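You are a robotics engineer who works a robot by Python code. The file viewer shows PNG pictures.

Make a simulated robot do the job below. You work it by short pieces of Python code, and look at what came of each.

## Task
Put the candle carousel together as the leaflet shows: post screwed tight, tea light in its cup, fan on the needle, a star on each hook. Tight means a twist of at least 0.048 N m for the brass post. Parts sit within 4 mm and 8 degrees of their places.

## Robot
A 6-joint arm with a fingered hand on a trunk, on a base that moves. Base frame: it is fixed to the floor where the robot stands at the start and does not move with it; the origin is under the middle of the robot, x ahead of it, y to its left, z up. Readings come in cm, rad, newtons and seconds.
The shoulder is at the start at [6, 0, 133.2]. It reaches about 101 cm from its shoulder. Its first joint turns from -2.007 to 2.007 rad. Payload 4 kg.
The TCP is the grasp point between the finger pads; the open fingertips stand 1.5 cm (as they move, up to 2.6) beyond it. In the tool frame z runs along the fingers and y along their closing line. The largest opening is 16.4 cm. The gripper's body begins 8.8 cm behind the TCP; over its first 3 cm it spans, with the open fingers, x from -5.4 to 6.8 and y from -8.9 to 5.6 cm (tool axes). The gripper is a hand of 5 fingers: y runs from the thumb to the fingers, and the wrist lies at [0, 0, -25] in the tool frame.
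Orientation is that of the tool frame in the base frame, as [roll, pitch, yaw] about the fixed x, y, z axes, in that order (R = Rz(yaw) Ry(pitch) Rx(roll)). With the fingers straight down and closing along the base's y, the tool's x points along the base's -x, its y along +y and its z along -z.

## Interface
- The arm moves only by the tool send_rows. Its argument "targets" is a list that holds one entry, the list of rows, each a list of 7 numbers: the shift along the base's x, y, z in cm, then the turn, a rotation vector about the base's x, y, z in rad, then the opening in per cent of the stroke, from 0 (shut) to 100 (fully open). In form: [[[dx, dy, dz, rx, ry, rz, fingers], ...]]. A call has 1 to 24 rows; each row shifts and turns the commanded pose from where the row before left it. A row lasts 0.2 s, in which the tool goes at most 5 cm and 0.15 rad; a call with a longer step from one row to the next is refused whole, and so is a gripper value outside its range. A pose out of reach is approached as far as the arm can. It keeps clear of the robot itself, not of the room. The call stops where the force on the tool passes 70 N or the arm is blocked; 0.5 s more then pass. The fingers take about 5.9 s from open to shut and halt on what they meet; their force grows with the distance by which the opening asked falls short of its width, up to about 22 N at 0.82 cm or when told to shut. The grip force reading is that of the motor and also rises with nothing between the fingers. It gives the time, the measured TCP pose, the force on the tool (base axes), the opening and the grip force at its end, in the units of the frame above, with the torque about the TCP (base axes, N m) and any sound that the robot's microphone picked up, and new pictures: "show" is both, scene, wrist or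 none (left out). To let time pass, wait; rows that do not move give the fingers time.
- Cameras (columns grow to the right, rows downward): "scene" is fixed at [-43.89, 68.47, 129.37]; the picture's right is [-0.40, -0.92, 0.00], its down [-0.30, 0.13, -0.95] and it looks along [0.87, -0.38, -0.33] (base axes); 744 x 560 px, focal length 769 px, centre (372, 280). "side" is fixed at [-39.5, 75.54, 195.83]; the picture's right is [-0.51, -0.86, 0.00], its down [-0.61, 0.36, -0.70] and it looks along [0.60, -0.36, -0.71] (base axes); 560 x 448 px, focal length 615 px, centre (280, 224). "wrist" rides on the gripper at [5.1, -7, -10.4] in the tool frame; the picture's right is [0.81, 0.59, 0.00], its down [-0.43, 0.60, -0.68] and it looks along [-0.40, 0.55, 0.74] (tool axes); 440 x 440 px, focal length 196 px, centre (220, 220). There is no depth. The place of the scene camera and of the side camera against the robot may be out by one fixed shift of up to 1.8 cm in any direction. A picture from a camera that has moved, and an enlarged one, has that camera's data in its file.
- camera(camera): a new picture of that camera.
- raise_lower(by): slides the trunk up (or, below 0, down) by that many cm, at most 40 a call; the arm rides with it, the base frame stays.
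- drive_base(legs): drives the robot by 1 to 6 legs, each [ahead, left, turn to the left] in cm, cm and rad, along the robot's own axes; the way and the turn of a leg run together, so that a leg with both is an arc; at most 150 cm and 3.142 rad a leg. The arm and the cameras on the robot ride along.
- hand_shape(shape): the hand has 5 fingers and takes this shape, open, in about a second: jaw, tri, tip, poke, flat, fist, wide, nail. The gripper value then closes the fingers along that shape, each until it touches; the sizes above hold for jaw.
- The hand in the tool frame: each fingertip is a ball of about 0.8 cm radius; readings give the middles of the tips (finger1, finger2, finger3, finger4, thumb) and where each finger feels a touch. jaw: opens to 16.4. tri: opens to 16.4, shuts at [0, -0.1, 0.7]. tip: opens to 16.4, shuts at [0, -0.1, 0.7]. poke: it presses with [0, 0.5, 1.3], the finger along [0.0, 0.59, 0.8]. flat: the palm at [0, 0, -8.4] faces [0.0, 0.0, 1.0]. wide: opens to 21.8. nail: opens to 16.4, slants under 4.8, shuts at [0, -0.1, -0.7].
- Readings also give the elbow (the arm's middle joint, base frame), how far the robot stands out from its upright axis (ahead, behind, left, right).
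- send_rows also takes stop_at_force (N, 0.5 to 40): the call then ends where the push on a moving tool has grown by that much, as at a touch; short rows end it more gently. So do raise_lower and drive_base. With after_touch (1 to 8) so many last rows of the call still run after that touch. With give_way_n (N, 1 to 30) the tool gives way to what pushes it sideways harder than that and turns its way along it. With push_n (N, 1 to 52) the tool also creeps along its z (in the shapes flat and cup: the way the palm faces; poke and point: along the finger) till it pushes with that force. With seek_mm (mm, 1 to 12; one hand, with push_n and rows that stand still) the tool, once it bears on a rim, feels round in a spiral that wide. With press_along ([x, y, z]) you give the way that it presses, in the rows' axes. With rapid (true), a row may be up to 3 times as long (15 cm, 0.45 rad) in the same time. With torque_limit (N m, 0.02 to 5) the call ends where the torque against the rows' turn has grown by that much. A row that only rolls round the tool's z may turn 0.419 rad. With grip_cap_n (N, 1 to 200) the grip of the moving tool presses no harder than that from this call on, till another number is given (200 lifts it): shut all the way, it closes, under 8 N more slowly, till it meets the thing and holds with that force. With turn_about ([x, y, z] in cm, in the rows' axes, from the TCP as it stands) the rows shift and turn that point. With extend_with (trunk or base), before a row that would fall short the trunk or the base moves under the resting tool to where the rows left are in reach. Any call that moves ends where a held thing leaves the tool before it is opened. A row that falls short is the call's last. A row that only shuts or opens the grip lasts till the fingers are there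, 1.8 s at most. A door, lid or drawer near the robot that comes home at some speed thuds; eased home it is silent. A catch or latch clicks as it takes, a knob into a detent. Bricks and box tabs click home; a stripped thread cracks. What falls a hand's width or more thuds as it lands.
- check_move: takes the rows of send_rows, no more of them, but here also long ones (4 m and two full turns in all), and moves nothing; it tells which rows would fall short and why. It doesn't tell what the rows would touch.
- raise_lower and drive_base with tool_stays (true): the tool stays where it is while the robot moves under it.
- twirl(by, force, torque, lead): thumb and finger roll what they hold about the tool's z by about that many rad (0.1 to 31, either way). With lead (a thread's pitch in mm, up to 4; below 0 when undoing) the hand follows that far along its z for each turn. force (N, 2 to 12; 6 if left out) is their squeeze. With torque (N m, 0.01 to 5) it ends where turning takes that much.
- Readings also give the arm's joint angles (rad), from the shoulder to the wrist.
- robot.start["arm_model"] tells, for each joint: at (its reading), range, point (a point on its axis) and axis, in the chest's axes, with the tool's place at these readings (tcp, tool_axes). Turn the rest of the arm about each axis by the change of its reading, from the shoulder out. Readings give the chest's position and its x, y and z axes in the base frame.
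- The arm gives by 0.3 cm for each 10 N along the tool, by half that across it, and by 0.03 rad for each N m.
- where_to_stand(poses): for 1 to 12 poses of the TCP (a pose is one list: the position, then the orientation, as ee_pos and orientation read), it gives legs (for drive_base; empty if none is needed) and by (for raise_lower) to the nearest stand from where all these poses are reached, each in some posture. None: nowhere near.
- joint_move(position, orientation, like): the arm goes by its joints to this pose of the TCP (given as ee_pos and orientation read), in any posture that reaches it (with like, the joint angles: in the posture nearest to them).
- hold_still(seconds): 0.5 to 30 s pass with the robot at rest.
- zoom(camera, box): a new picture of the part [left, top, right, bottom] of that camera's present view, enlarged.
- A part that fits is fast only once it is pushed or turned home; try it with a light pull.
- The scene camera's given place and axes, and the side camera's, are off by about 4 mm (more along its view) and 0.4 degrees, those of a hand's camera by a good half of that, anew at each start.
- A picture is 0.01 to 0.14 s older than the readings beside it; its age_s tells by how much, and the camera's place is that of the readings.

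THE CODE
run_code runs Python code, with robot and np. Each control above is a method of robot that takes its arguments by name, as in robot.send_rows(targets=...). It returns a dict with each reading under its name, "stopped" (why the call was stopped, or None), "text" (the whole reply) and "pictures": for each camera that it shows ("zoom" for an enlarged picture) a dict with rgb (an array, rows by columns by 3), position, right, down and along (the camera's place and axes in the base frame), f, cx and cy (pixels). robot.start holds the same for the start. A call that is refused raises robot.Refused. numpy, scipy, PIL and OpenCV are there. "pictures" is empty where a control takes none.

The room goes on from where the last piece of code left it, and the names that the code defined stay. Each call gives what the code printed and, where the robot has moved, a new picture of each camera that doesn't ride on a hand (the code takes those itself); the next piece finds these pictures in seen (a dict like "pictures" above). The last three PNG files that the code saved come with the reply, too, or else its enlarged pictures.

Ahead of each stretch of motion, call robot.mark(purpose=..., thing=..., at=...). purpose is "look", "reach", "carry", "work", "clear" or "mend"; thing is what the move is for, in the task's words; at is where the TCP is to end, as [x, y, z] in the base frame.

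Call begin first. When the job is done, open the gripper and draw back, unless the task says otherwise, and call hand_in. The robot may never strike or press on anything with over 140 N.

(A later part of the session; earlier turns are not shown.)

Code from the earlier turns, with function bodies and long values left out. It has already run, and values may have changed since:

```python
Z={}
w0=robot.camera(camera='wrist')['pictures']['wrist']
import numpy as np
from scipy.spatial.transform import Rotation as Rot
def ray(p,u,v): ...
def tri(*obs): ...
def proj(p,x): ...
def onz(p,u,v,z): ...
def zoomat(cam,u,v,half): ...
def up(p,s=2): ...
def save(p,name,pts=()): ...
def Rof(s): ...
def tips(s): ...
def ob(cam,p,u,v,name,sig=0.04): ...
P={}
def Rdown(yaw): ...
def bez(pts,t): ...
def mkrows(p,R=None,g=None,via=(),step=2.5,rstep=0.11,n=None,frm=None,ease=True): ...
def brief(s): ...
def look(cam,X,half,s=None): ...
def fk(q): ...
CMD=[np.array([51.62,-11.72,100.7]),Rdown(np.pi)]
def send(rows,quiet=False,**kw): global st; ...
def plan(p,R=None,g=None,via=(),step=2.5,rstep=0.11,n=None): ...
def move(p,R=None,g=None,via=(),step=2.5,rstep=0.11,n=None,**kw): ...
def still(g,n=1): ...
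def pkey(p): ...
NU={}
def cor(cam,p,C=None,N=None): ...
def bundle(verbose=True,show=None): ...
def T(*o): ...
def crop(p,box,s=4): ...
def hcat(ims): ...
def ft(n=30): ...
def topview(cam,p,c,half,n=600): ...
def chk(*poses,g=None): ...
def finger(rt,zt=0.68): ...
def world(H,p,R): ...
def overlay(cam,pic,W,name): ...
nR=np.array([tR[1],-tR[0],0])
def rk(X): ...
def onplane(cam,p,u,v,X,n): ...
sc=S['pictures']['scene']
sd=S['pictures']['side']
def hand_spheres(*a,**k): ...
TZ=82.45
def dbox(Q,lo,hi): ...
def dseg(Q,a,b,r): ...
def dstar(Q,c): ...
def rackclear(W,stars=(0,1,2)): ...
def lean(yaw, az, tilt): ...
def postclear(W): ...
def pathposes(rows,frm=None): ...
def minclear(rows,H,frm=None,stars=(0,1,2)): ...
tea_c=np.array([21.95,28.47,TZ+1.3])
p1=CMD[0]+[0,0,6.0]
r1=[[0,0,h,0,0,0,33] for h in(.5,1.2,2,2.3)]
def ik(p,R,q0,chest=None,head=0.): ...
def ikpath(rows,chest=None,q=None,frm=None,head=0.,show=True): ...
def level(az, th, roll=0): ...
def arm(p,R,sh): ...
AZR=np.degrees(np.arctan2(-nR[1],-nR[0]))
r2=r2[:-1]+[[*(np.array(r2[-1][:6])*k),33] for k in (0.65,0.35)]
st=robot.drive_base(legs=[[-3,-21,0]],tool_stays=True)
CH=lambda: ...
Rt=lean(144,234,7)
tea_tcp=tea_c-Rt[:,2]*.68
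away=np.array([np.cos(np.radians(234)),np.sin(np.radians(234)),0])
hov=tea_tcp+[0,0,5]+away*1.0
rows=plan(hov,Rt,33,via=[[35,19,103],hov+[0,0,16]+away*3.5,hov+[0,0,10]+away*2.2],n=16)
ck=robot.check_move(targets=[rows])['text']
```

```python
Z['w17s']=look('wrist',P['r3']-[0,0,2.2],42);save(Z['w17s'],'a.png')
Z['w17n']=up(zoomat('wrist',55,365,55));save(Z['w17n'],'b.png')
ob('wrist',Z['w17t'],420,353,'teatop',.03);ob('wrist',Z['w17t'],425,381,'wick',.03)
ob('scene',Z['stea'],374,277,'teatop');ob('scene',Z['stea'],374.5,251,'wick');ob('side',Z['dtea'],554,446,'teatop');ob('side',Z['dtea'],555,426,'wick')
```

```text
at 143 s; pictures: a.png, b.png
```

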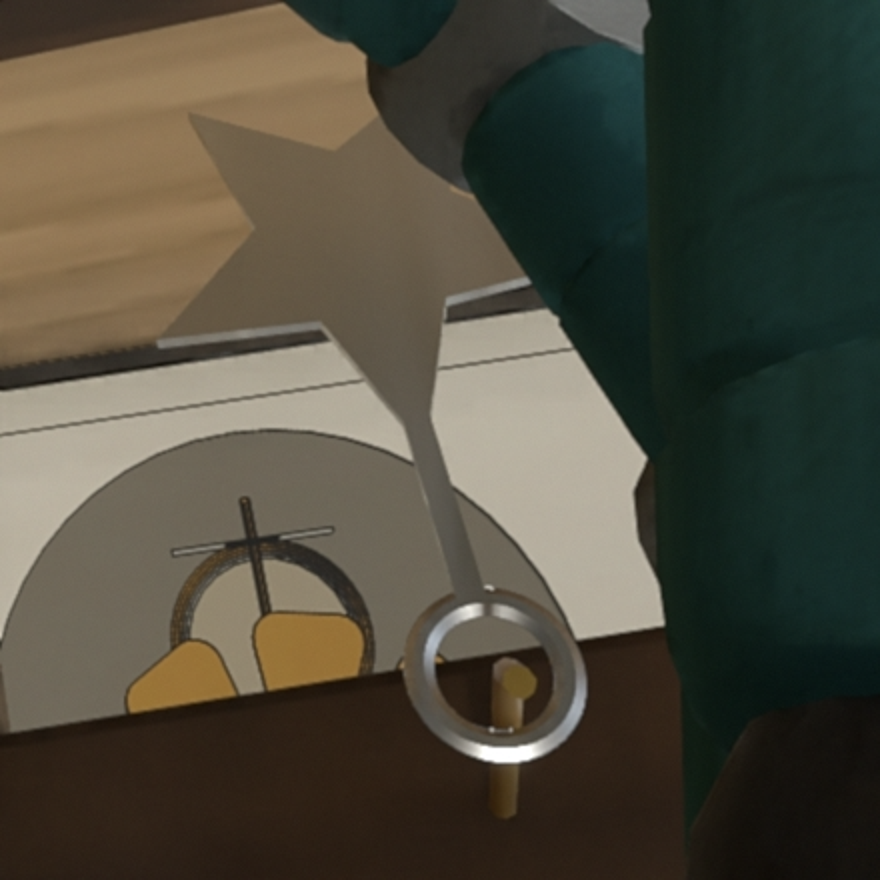

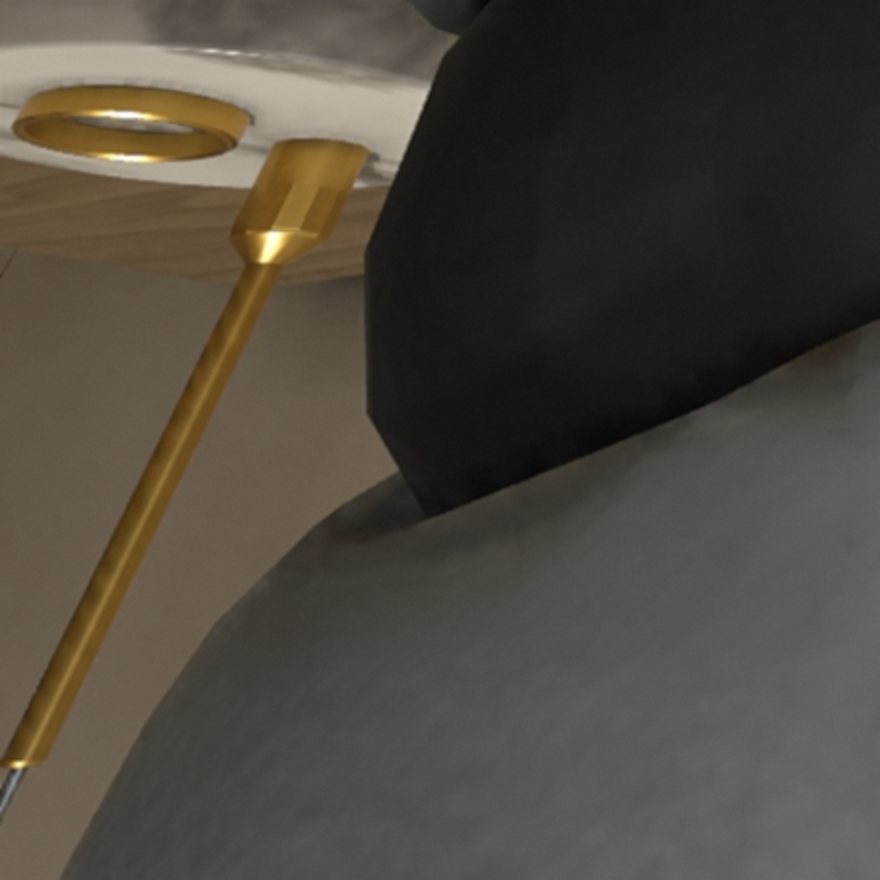

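```python
ob('wrist',Z['w17s'],495,675,'r3',.02);ob('wrist',Z['w17s'],519,683,'pt3',.02);ob('wrist',Z['w17s'],503,808,'pr3',.03)
for n,uv in dict(r3=(553,33),r2=(370,150),r1=(162,282),pt3=(610,23),pt2=(427,142),pt1=(222,274),pr2=(274,106),pr1=(64,234)).items(): ob('scene',Z['sstar'],*uv,n,.025)
for n,uv in dict(r3=(215,123),r2=(58.5,380),pt3=(279,129),pt2=(123,388),pr3=(111,71)).items(): ob('side',Z['dtea'],*uv,n,.025)
bundle(show=['teatop','wick','r1','r2','r3','pt3','pr3','cup10','needle10','fantop'])
def tcp_of(pic,s=None):
    s=s or st;A=np.array([pic['right'],pic['down'],pic['along']]).T
    return pic['position']+A@NU.get(pkey(pic),np.zeros(6))[:3]-Rof(s)@[5.1,-7,-10.4]
print(tcp_of(Z['w17t']),st['ee_pos'],CMD[0])
```

```text
scene [0.0745, 0.0996, -0.0099, 0.0074, -0.0019, -0.0043]
side [0.0019, -0.023, 0.0107, 0.0012, 0.0026, 0.0065]
wrist [-0.1771, 0.083, 0.283, -0.0006, 0.0032, -0.0007]
shift [-0.4311, -0.6183, -0.7666]
pose [12.59 24.26 99.22] [ 0.004  0.079 -0.028]
pose [ 35.06 -36.07 125.69] [ 0.105 -0.01  -0.007]
pose [ 46.44 -18.59 111.21] [-0.099 -0.086  0.008]
pose [ 66.86  -5.61 109.32] [-0.04   0.025  0.02 ]
pose [ 77.29   8.29 105.96] [-0.091  0.027  0.048]
pose [ 78.24   7.53 105.12] [ 0.012 -0.031 -0.015]
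pose [ 80.54   0.24 105.35] [ 0.033  0.016 -0.   ]
teatop [22.005 28.419 83.816] +- [0.092 0.076 0.118]
wick [22.011 28.425 84.41 ] +- [0.092 0.076 0.117]
r1 [18.527 44.04  93.922] +- [0.116 0.1   0.111]
r2 [21.74  38.986 93.919] +- [0.11  0.091 0.116]
r3 [24.941 33.945 93.909] +- [0.094 0.08  0.106]
pt3 [23.948 33.294 94.391] +- [0.093 0.08  0.105]
pr3 [26.627 35.019 94.204] +- [0.096 0.081 0.108]
cup10 [67.41  -0.33  85.655] +- [0.125 0.088 0.114]
needle10 [71.145  2.43  99.394] +- [0.058 0.049 0.083]
fantop [46.113 -2.946 89.713] +- [0.052 0.052 0.079]
rms 0.4974063539730643
big side foot4 [0.61  2.171]
[21.489 27.902 89.741] [21.56, 27.76, 89.52] [21.314 27.594 89.425]
at 143 s; pictures: none, as the robot has not moved
```

```python
TZ=82.28
CMD[0]=np.array([21.5,27.87,89.7])
tea_tcp=np.array([22.0,28.42,TZ+1.3])-Rt[:,2]*.62
send(plan(tea_tcp+[0,0,.8]+away*.12,None,29,n=4)+[[*(-away[:2]*.04),-.267,0,0,0,29]]*3,stop_at_force=4)
Z['s18']=look('scene',P['teatop']+[0,0,1.5],62);save(cor('scene',Z['s18']),'b.png',tips(st))
Z['w18t']=look('wrist',P['teatop'],60);save(cor('wrist',Z['w18t']),'c.png',[P[k] for k in('wick','teatop')])
print(tcp_of(Z['w18t']))
```

```text
time_s: 146.1
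ee_pos: [21.96, 28.29, 84.0]
orientation: [3.027, -0.005, 2.515]
contact_force: [0.4, 0.3, 0.2]
wrist_torque: [0.0, 0.0, 0.0]
opening: 4.8
grip_force: 0.1
shape: jaw
fingertips: [[3.01, -1.02, 0.57], [1.89, 2.57, 0.61], [-1.85, 2.63, 0.73], [-3.02, -1.12, 0.64], [0.01, -3.23, 0.79]]
joint angles: [-1.215, 1.089, 0.0, 1.73, -0.129, 0.209, 0.396]
elbow: [14.4, 10.25, 145.99]
joints allow a turn about the tool's z of: [2.618, -3.316]
trunk travel left (down, up): [-86.0, 13.0]
robot x, y, heading: [-2.83, -20.76, -0.002]
stands out: [31.9, 32.0, 56.1, 30.8]
chest position: [-2.93, -20.5, 133.21]
chest axes: [[1.0, 0.0, -0.0005], [0.0, 1.0, -0.003], [0.0005, 0.003, 1.0]]
CMD [21.956 28.359 84.194] fk [ 24.831  48.926 -48.998]
[21.918 28.364 84.113]
at 146 s; pictures: scene, side, b.png, c.png
```

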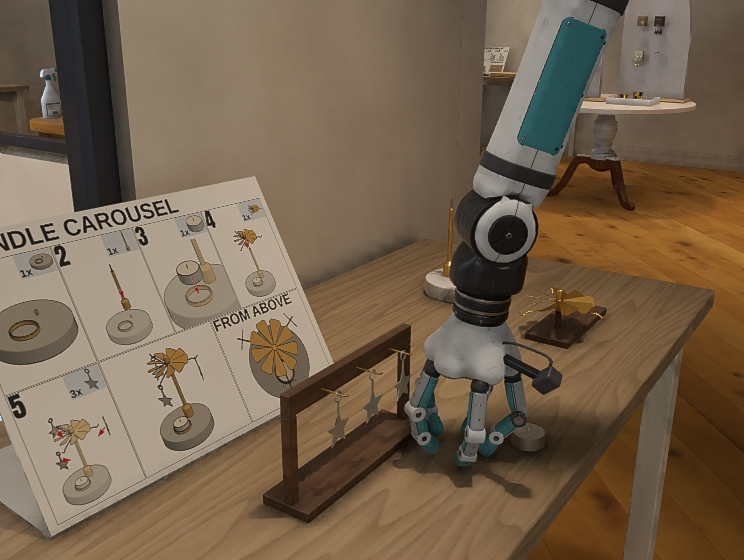

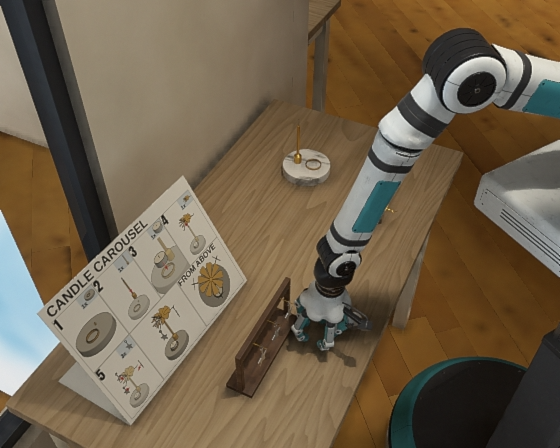

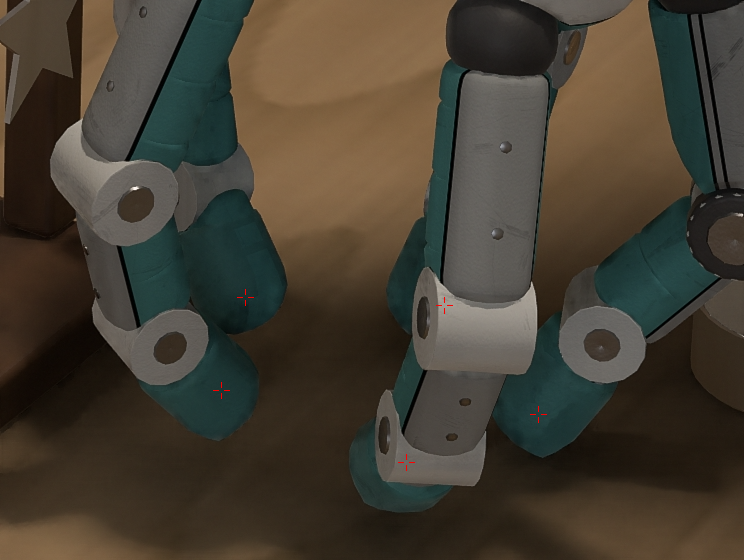

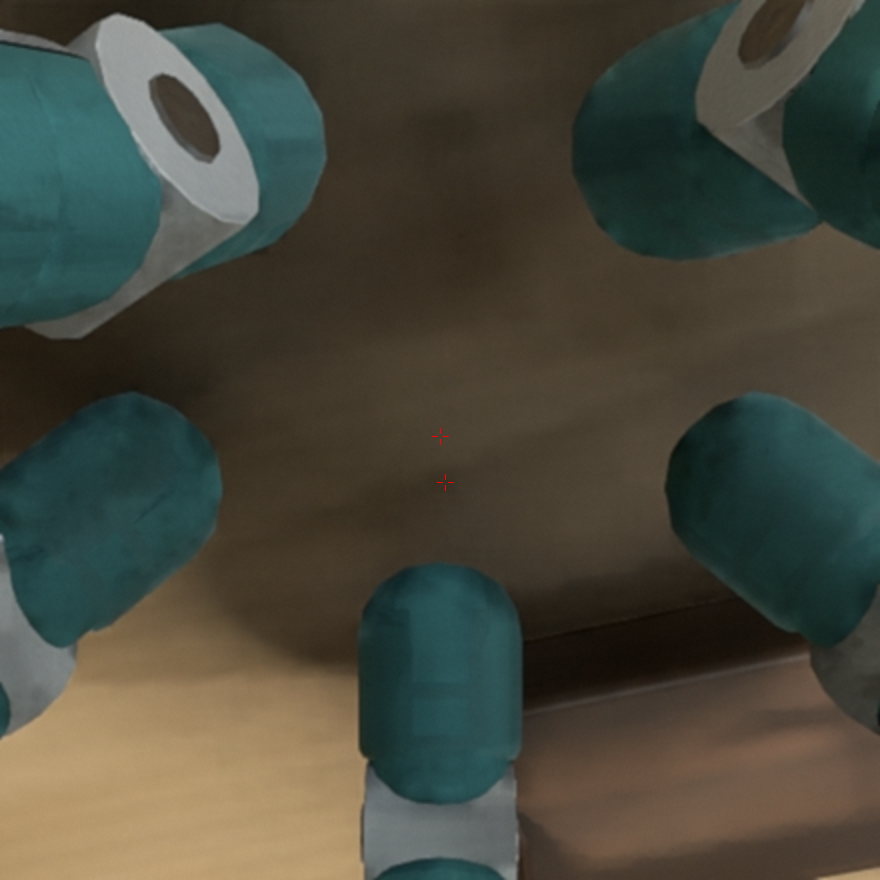

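```python
Z['s19']=zoomat('scene',520,437,62);save(Z['s19'],'a.png')
Z['d19']=up(zoomat('side',355,322,47));save(Z['d19'],'b.png')
Z['w19']=up(robot.camera(camera='wrist')['pictures']['wrist']);save(Z['w19'],'c.png')
print(np.array(mkrows(tea_tcp+[0,0,.8]+away*.12,None,29,n=4,frm=(np.array([21.5,27.87,89.7]),Rt))))
```

```text
[[ 0.096  0.098 -1.176  0.     0.     0.    29.   ]
 [ 0.096  0.098 -1.176  0.     0.     0.    29.   ]
 [ 0.096  0.098 -1.176  0.     0.     0.    29.   ]
 [ 0.096  0.098 -1.176  0.     0.     0.    29.   ]]
at 146 s; pictures: a.png, b.png, c.png
```

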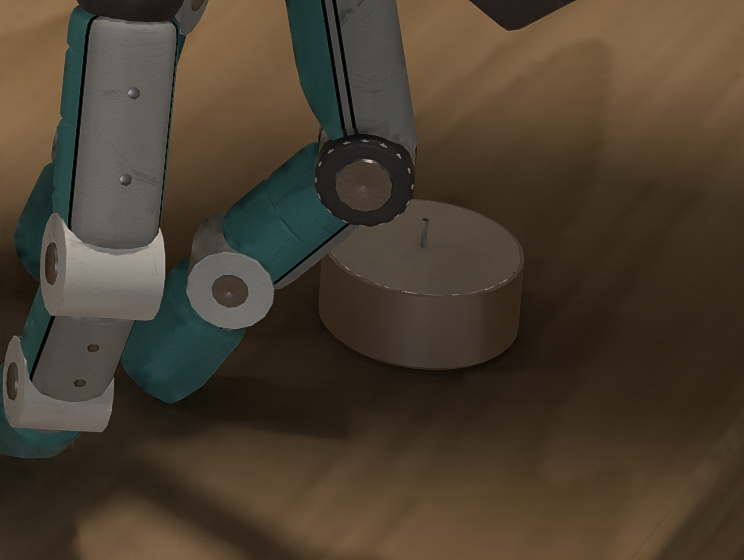

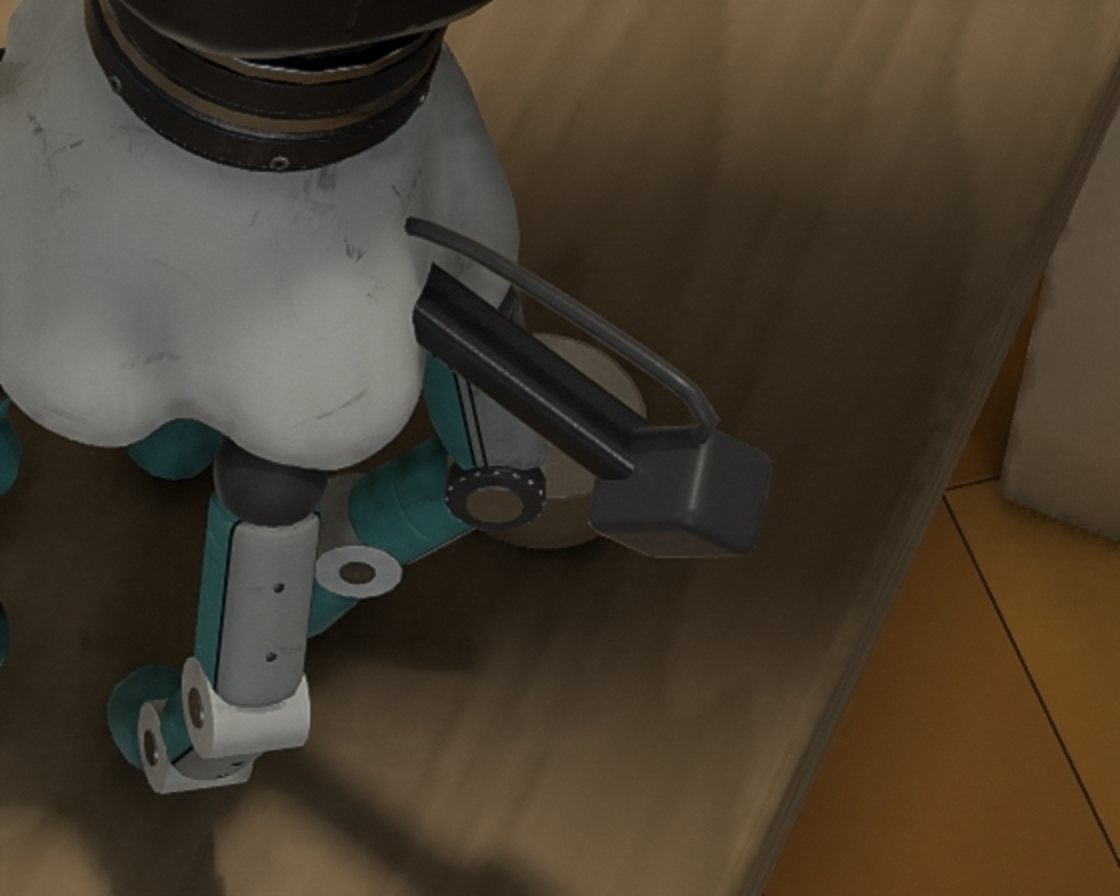

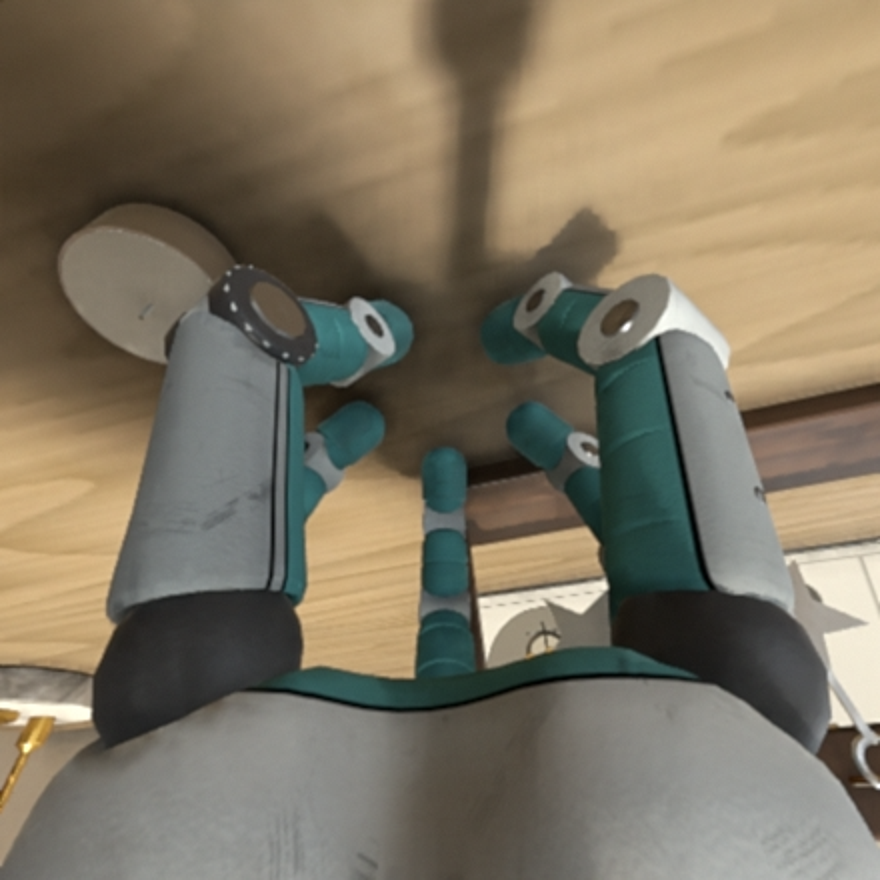

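```python
Z['w19t']=up(zoomat('wrist',75,145,50))
tl,e=T(('scene',Z['s19'],423,247),('wrist',Z['w19'],151,305));print(tl,e,onz(cor('scene',Z['s19']),423,247,83.816))
tl=onz(cor('scene',Z['s19']),423,247,83.816)
Rt=lean(155,245,7);away=np.array([np.cos(np.radians(245)),np.sin(np.radians(245)),0])
tea_tcp=np.array([tl[0],tl[1],TZ+1.35])-Rt[:,2]*.62
robot.mark(purpose='mend',thing='tea light',at=list(tea_tcp))
hov=tea_tcp+[0,0,3.2]
rows=plan(hov,Rt,34,via=[CMD[0]+[-.3,-.5,5.5],hov+[0,1,2.5]],n=9)
print(minclear(rows,hand_spheres(5.6)));print(ikpath(rows,CH(),show=False))
def cylclear(W,c,r,z0,z1):
    dr=np.hypot(W[:,0]-c[0],W[:,1]-c[1])-r;dz=np.maximum(z0-W[:,2],W[:,2]-z1);return round(float((np.hypot(np.maximum(dr,0),np.maximum(dz,0))-W[:,3]).min()),2)
cl=[cylclear(world(hand_spheres(5.6),p,R),tl,1.9,TZ,83.85) for p,R in pathposes(rows)];print(cl)
ck=robot.check_move(targets=[rows])['text'];print(ck)
if ck.startswith('every') and min(cl)>1.0:
    send(rows)
    Z['s20']=look('scene',tl+[0,0,2],75);save(cor('scene',Z['s20']),'b.png',tips(st))
    Z['w20t']=look('wrist',tl+[0,0,1.5],60);save(cor('wrist',Z['w20t']),'c.png',[tl]);print(tcp_of(Z['w20t']))
```

```text
[20.238 20.023 83.905] [0.03, 0.03] [20.392 19.953 83.816]
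{'bar': (2.06, 2), 'up': (0.95, 2), 'foot': (1.57, 2), 'pins': (0.94, 5), 'stars': (1.77, 1), 'table': (0.61, 4)}
(array([-1.167,  0.918,  0.   ,  2.058, -0.071,  0.044,  0.103]), 0.5081144020064867)
[1.96, 2.31, 2.46, 2.65, 3.03, 3.18, 2.9, 2.48, 2.17]
every row is in reach
fingertips at the last pose, as now bent (base frame): [[17.2, 20.1, 86.5], [19.7, 22.9, 86.9], [23.1, 21.3, 86.8], [22.6, 17.6, 86.5], [19.0, 16.9, 86.1]]
time_s: 148.4
ee_pos: [20.5, 19.73, 87.31]
orientation: [3.023, -0.003, 2.705]
contact_force: [0.7, 0.0, -0.5]
wrist_torque: [-0.03, 0.04, -0.01]
opening: 5.54
grip_force: 0.1
shape: jaw
fingertips: [[3.42, -1.12, 0.59], [2.11, 2.88, 0.6], [-2.04, 2.9, 0.7], [-3.45, -1.09, 0.65], [0.02, -3.55, 0.78]]
joint angles: [-1.168, 0.922, 0.0, 2.053, -0.002, 0.047, 0.033]
elbow: [15.15, 7.02, 151.44]
joints allow a turn about the tool's z of: [3.142, -3.316]
trunk travel left (down, up): [-86.0, 13.0]
robot x, y, heading: [-2.83, -20.76, -0.002]
stands out: [30.8, 32.0, 47.9, 30.8]
chest position: [-2.94, -20.55, 133.21]
chest axes: [[1.0, 0.0001, -0.0005], [-0.0001, 1.0, -0.0027], [0.0005, 0.0027, 1.0]]
CMD [20.36  19.884 87.445] fk [ 23.179  40.463 -45.792]
[20.325 19.969 87.386]
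at 148 s; pictures: scene, side, b.png, c.png
```

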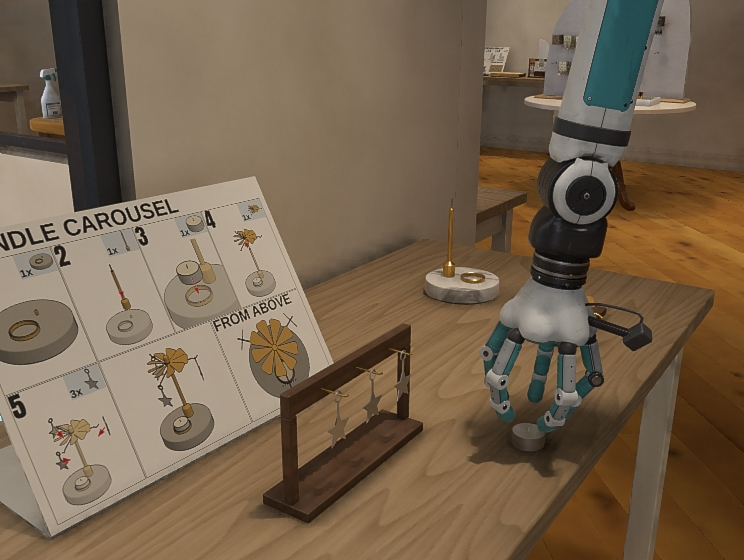

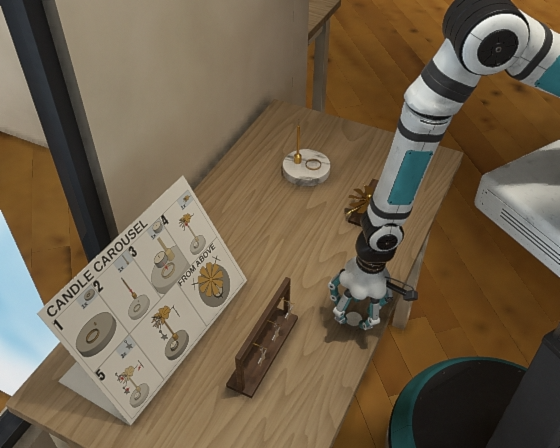

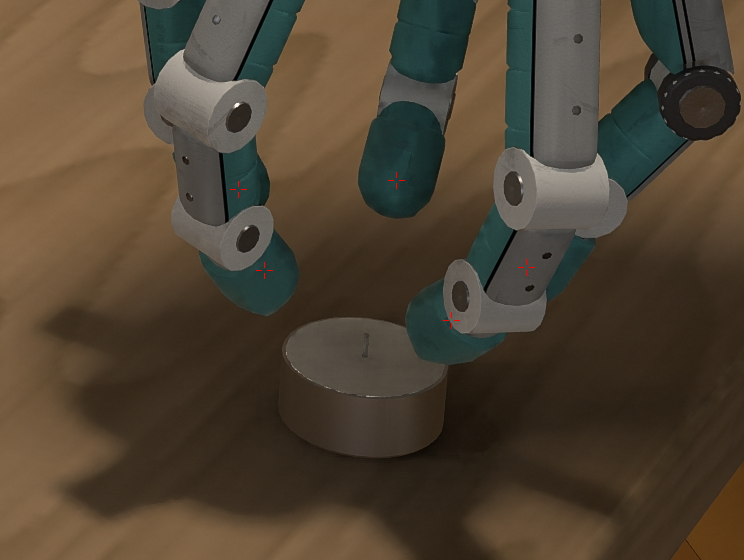

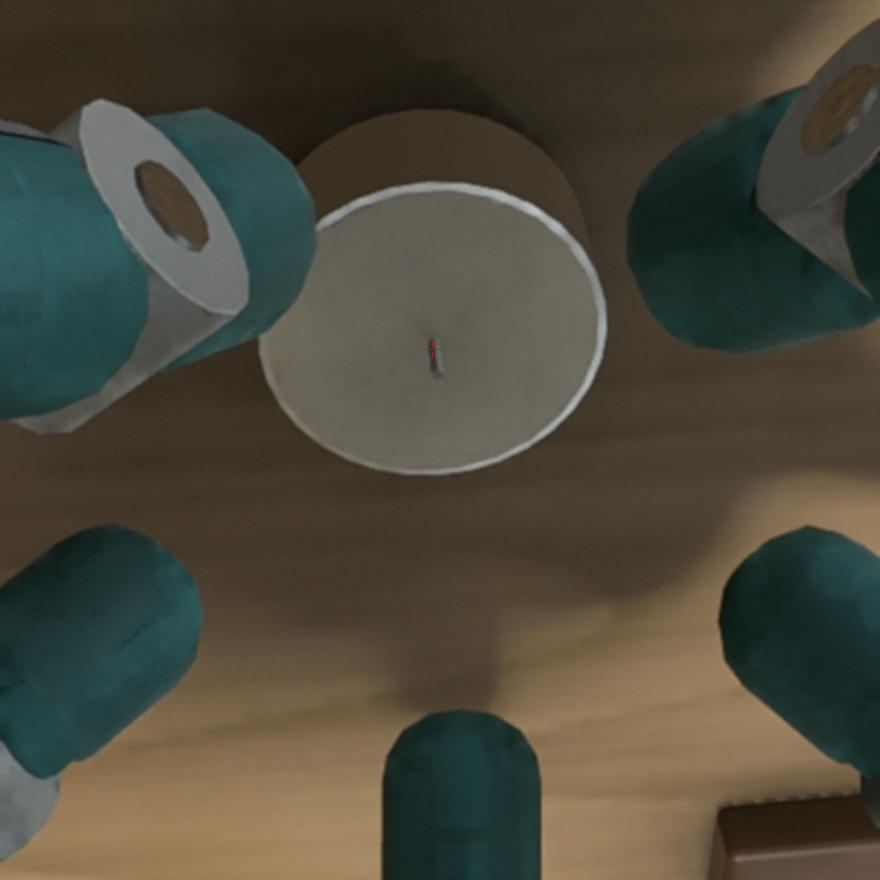

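```python
robot.mark(purpose='reach',thing='tea light',at=list(tea_tcp))
send([[-.02,0,-.75,0,0,0,34]]*3+[[0,0,-.31,0,0,0,34]]*3,stop_at_force=4)
Z['s21']=look('scene',tl+[0,0,2],75);save(cor('scene',Z['s21']),'b.png',tips(st))
Z['w21t']=look('wrist',tl,60);save(cor('wrist',Z['w21t']),'c.png',[tl]);print(tcp_of(Z['w21t']))
```

```text
time_s: 150.3
ee_pos: [20.24, 19.63, 84.05]
orientation: [3.025, -0.003, 2.705]
contact_force: [-0.2, -0.6, 0.1]
wrist_torque: [0.03, 0.0, 0.0]
opening: 5.54
grip_force: 0.0
shape: jaw
fingertips: [[3.42, -1.12, 0.59], [2.11, 2.88, 0.6], [-2.04, 2.9, 0.7], [-3.45, -1.09, 0.65], [0.02, -3.55, 0.78]]
joint angles: [-1.168, 1.012, 0.0, 2.004, -0.01, 0.007, 0.044]
elbow: [15.42, 8.23, 148.7]
joints allow a turn about the tool's z of: [4.189, -4.887]
trunk travel left (down, up): [-86.0, 13.0]
robot x, y, heading: [-2.83, -20.76, -0.002]
stands out: [30.8, 32.0, 47.8, 30.8]
chest position: [-2.93, -20.54, 133.21]
chest axes: [[1.0, 0.0, -0.0005], [0.0, 1.0, -0.0028], [0.0005, 0.0028, 1.0]]
CMD [20.3   19.884 84.265] fk [ 23.131  40.345 -49.006]
[20.137 19.762 84.14 ]
at 150 s; pictures: scene, side, b.png, c.png
```

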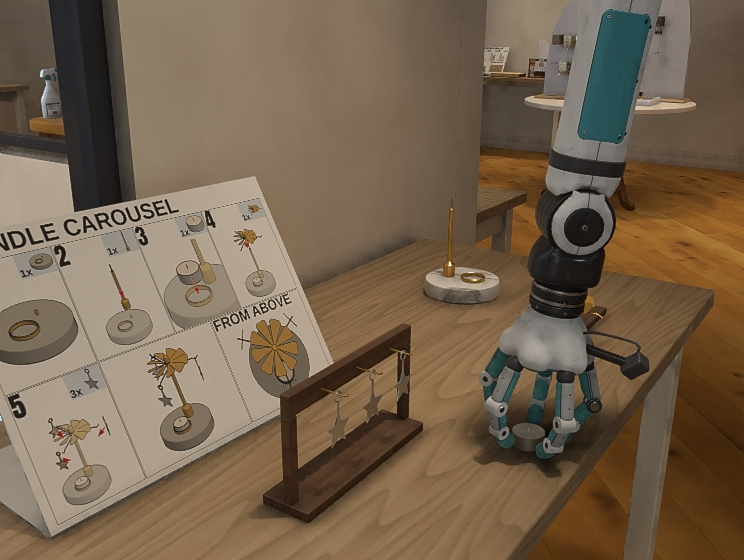

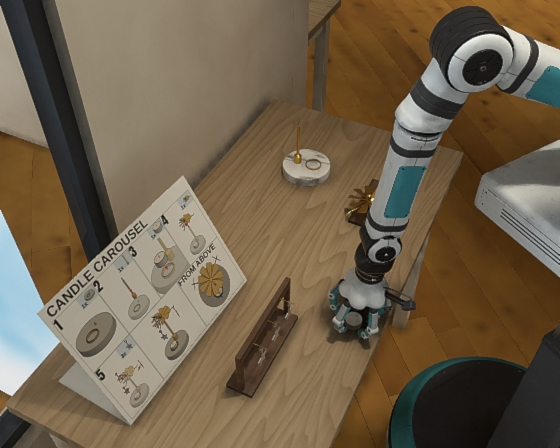

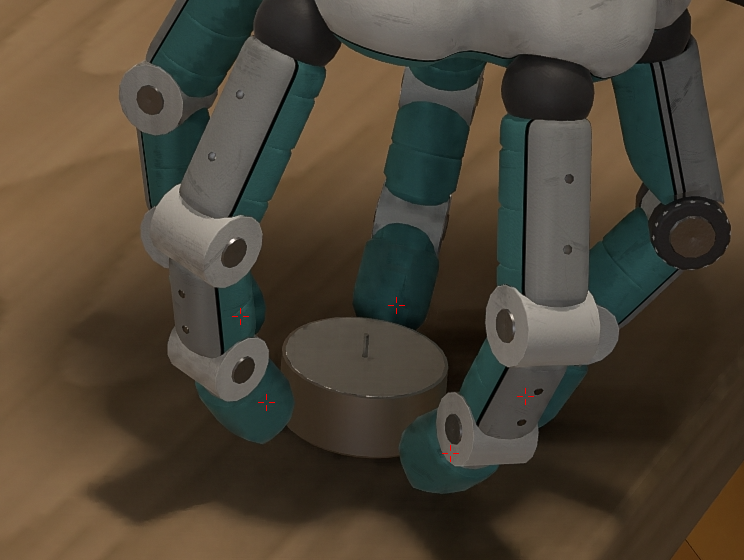

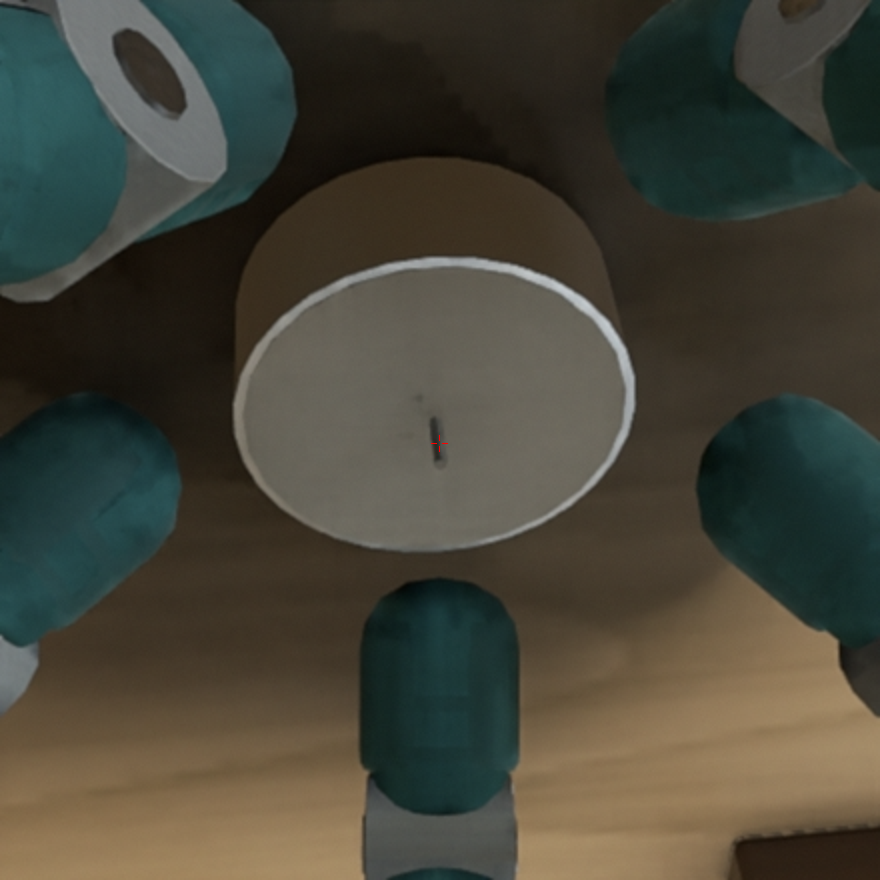

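```python
send(still(17,3),grip_cap_n=5)
Z['s22']=look('scene',tl+[0,0,2],75);save(cor('scene',Z['s22']),'b.png')
Z['w22t']=look('wrist',tl,60);save(cor('wrist',Z['w22t']),'c.png',[tl]);print(tcp_of(Z['w22t']))
```

```text
time_s: 151.7
ee_pos: [20.25, 19.63, 84.06]
orientation: [3.025, -0.003, 2.705]
contact_force: [-0.6, -0.6, -0.5]
mean force: [0.04, 0.03, 0.25]
wrist_torque: [-0.02, 0.01, 0.0]
opening: 3.42
grip_force: 3.7
shape: jaw
fingertips: [[2.4, -0.8, 0.58], [1.53, 1.98, 0.72], [-1.5, 2.01, 0.64], [-2.43, -0.76, 0.7], [0.01, -2.54, 0.63]]
touch: [[1.73, -0.6, 0.62], [1.09, 1.42, 0.65], [-1.1, 1.59, 0.65], [-1.79, -0.62, 0.65], [0.01, -1.95, 0.62]]
joint angles: [-1.168, 1.012, 0.0, 2.004, -0.01, 0.007, 0.044]
elbow: [15.59, 8.61, 148.75]
joints allow a turn about the tool's z of: [4.189, -4.887]
trunk travel left (down, up): [-86.0, 13.0]
robot x, y, heading: [-2.83, -20.76, -0.002]
stands out: [30.8, 32.0, 47.0, 30.8]
chest position: [-2.93, -20.54, 133.21]
chest axes: [[1.0, 0.0, -0.0005], [0.0, 1.0, -0.0028], [0.0005, 0.0028, 1.0]]
CMD [20.3   19.884 84.265] fk [ 23.131  40.345 -49.006]
[20.137 19.772 84.14 ]
at 152 s; pictures: scene, side, b.png, c.png
```

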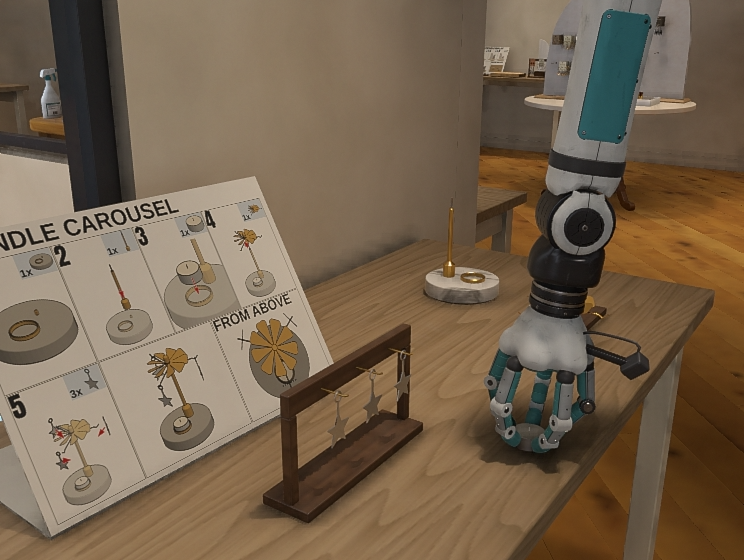

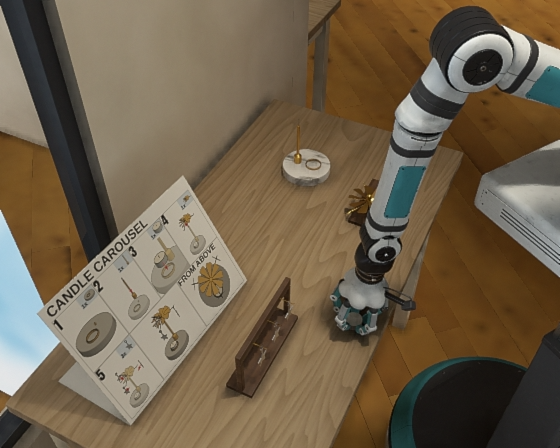

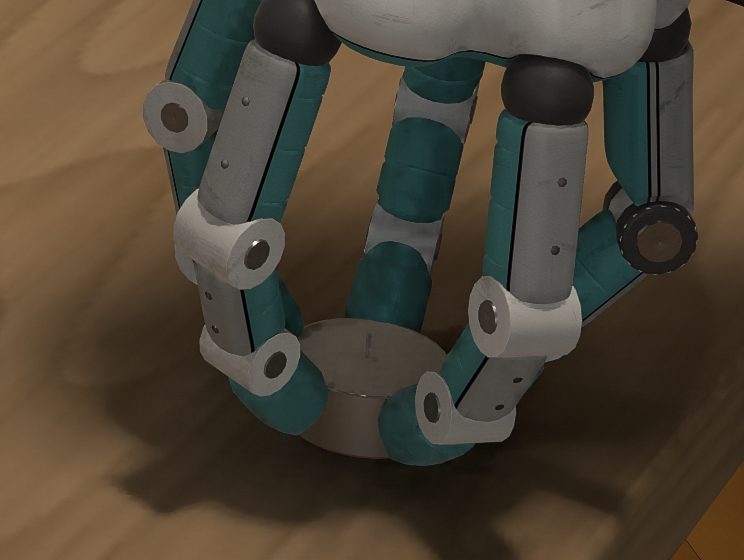

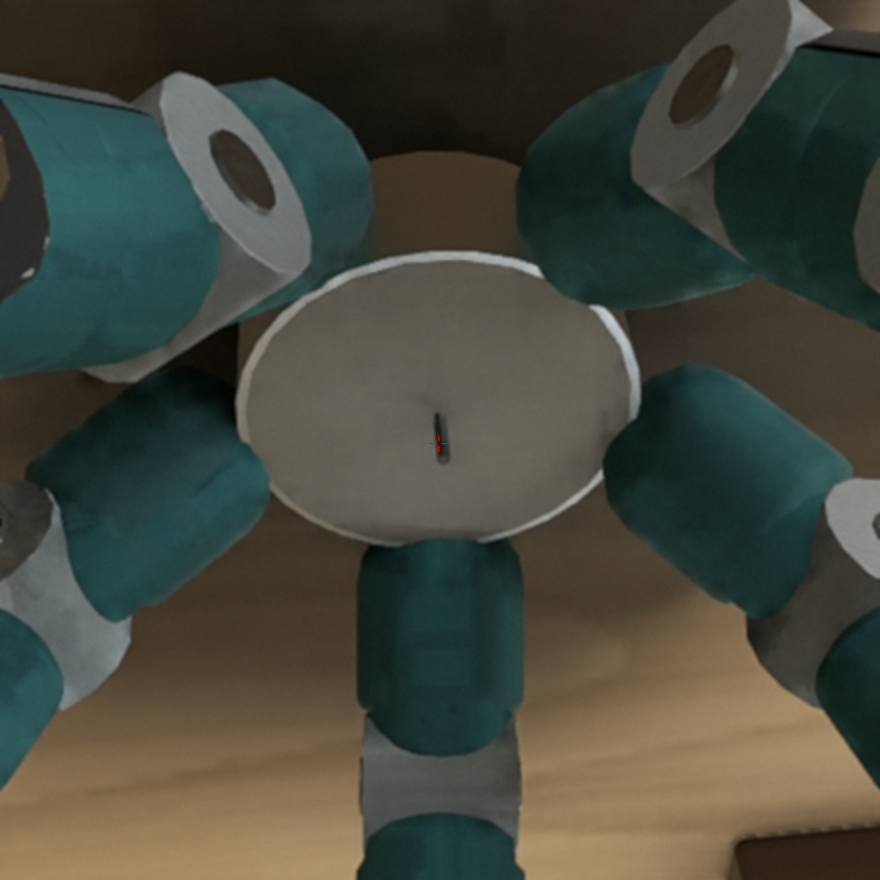

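```python
Z['sb']=look('scene',[69.5,1,89],62);Z['db']=look('side',[69.5,1,89],47)
CMD[0]=np.array([20.27,19.82,84.17])
cup=np.array([67.42,-0.27,85.6])
Rc=lean(126,216,10.5);away=np.array([np.cos(np.radians(216)),np.sin(np.radians(216)),0])
cup_tcp=np.array([cup[0],cup[1],84.92+1.27])-Rc[:,2]*.62
hov=cup_tcp+[0,0,2.2]+away*.3
r1=[[0.05,.1,.5,0,0,0,17],[.2,.3,1.2,0,0,0,17]];p1=CMD[0]+[.25,.4,1.7]
r2=mkrows(hov,Rc,17,via=[p1+[4,2,10],[42,12,98],[58,-5,98],hov+away*2+[0,0,4]],frm=(p1,CMD[1]),n=20,ease=False)
r2=r2[:-1]+[[*(np.array(r2[-1][:6])*k),17] for k in (0.55,0.3,0.15)]
rows=r1+r2;H=hand_spheres(3.5)
pc=[postclear(world(H,p,R))[0] for p,R in pathposes(rows)];fc=[cylclear(world(H,p,R),P['fantop'],7.8,TZ,89.8) for p,R in pathposes(rows)]
print(minclear(rows,H),pc,fc);ikpath(rows[:6],CH())
ck=robot.check_move(targets=[rows])['text'];print(ck)
if ck.startswith('every') and min(pc)>0.55 and min(fc)>2:
    robot.mark(purpose='carry',thing='tea light',at=list(cup_tcp))
    send(rows)
    Z['s23']=look('scene',cup+[0,0,6],75);save(cor('scene',Z['s23']),'a.png',[cup])
    Z['d23']=look('side',cup+[0,0,4],47);save(cor('side',Z['d23']),'b.png',[cup])
    Z['w23']=look('wrist',cup+[0,0,1],60);save(cor('wrist',Z['w23']),'c.png',[cup+[2.13*np.cos(a),2.13*np.sin(a),0] for a in np.arange(0,6.28,.5)]);print(tcp_of(Z['w23']))
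```

```text
{'bar': (6.78, 1), 'up': (7.09, 1), 'foot': (8.27, 2), 'pins': (7.21, 1), 'stars': (7.66, 1), 'table': (0.58, 4)} [46.66, 46.61, 45.58, 43.9, 41.66, 39.16, 36.6, 34.04, 31.5, 28.74, 25.93, 23.13, 20.33, 17.55, 14.82, 12.15, 9.6, 7.22, 5.18, 3.47, 2.55, 1.97, 1.33, 1.07] [19.91, 19.96, 19.17, 17.81, 16.15, 14.4, 12.6, 10.69, 8.85, 7.36, 6.17, 5.22, 4.68, 4.53, 4.4, 4.16, 3.77, 3.87, 4.61, 5.81, 7.0, 7.13, 7.31, 7.07]
1 [20.32 19.92 84.67] [-1.168  0.997  2.012 -0.287  0.012  0.32 ] 0.0 0.55
2 [20.52 20.22 85.87] [-1.167  0.965  2.021 -0.094  0.033  0.126] 0.0 0.54
3 [21.965 20.413 88.342] [-1.139  0.902  2.038 -0.048  0.077  0.078] 0.0 0.53
4 [23.98  19.985 90.347] [-1.094  0.85   2.052 -0.017  0.111  0.027] 0.0 0.51
5 [26.26  19.121 91.883] [-1.04   0.811  2.063  0.009  0.137 -0.028] 0.0 0.5
6 [28.638 17.99  93.057] [-0.981  0.782  2.069  0.034  0.157 -0.086] 0.0 0.5
every row is in reach
fingertips at the last pose, as now bent (base frame): [[65.2, 0.8, 88.1], [67.9, 1.8, 88.5], [69.6, -0.6, 88.5], [67.9, -3.0, 88.0], [65.2, -2.0, 87.7]]
time_s: 157.1
ee_pos: [67.17, -0.58, 88.83]
orientation: [2.965, -0.001, 2.202]
contact_force: [-0.1, 0.5, -0.3]
wrist_torque: [-0.03, 0.01, 0.0]
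opening: 3.48
grip_force: 3.9
shape: jaw
fingertips: [[2.45, -0.64, 0.69], [1.43, 1.96, 0.58], [-1.44, 2.02, 0.67], [-2.41, -0.91, 0.58], [0.01, -2.54, 0.63]]
touch: [[1.74, -0.59, 0.61], [1.08, 1.49, 0.56], [-1.1, 1.52, 0.63], [-1.8, -0.63, 0.59], [0.02, -1.81, 0.68]]
joint angles: [-0.284, 1.197, 0.0, 1.26, 0.12, 0.518, -0.447]
elbow: [35.82, -11.46, 142.48]
joints allow a turn about the tool's z of: [3.491, -2.443]
trunk travel left (down, up): [-86.0, 13.0]
robot x, y, heading: [-2.83, -20.76, -0.002]
stands out: [76.3, 32.0, 30.8, 30.8]
chest position: [-2.68, -20.66, 133.2]
chest axes: [[1.0, 0.0, -0.0022], [0.0, 1.0, -0.0016], [0.0022, 0.0016, 1.0]]
CMD [67.086 -0.513 89.   ] fk [ 69.874  20.213 -44.117]
[66.903 -0.385 88.976]
at 157 s; pictures: scene, side, a.png, b.png, c.png
```

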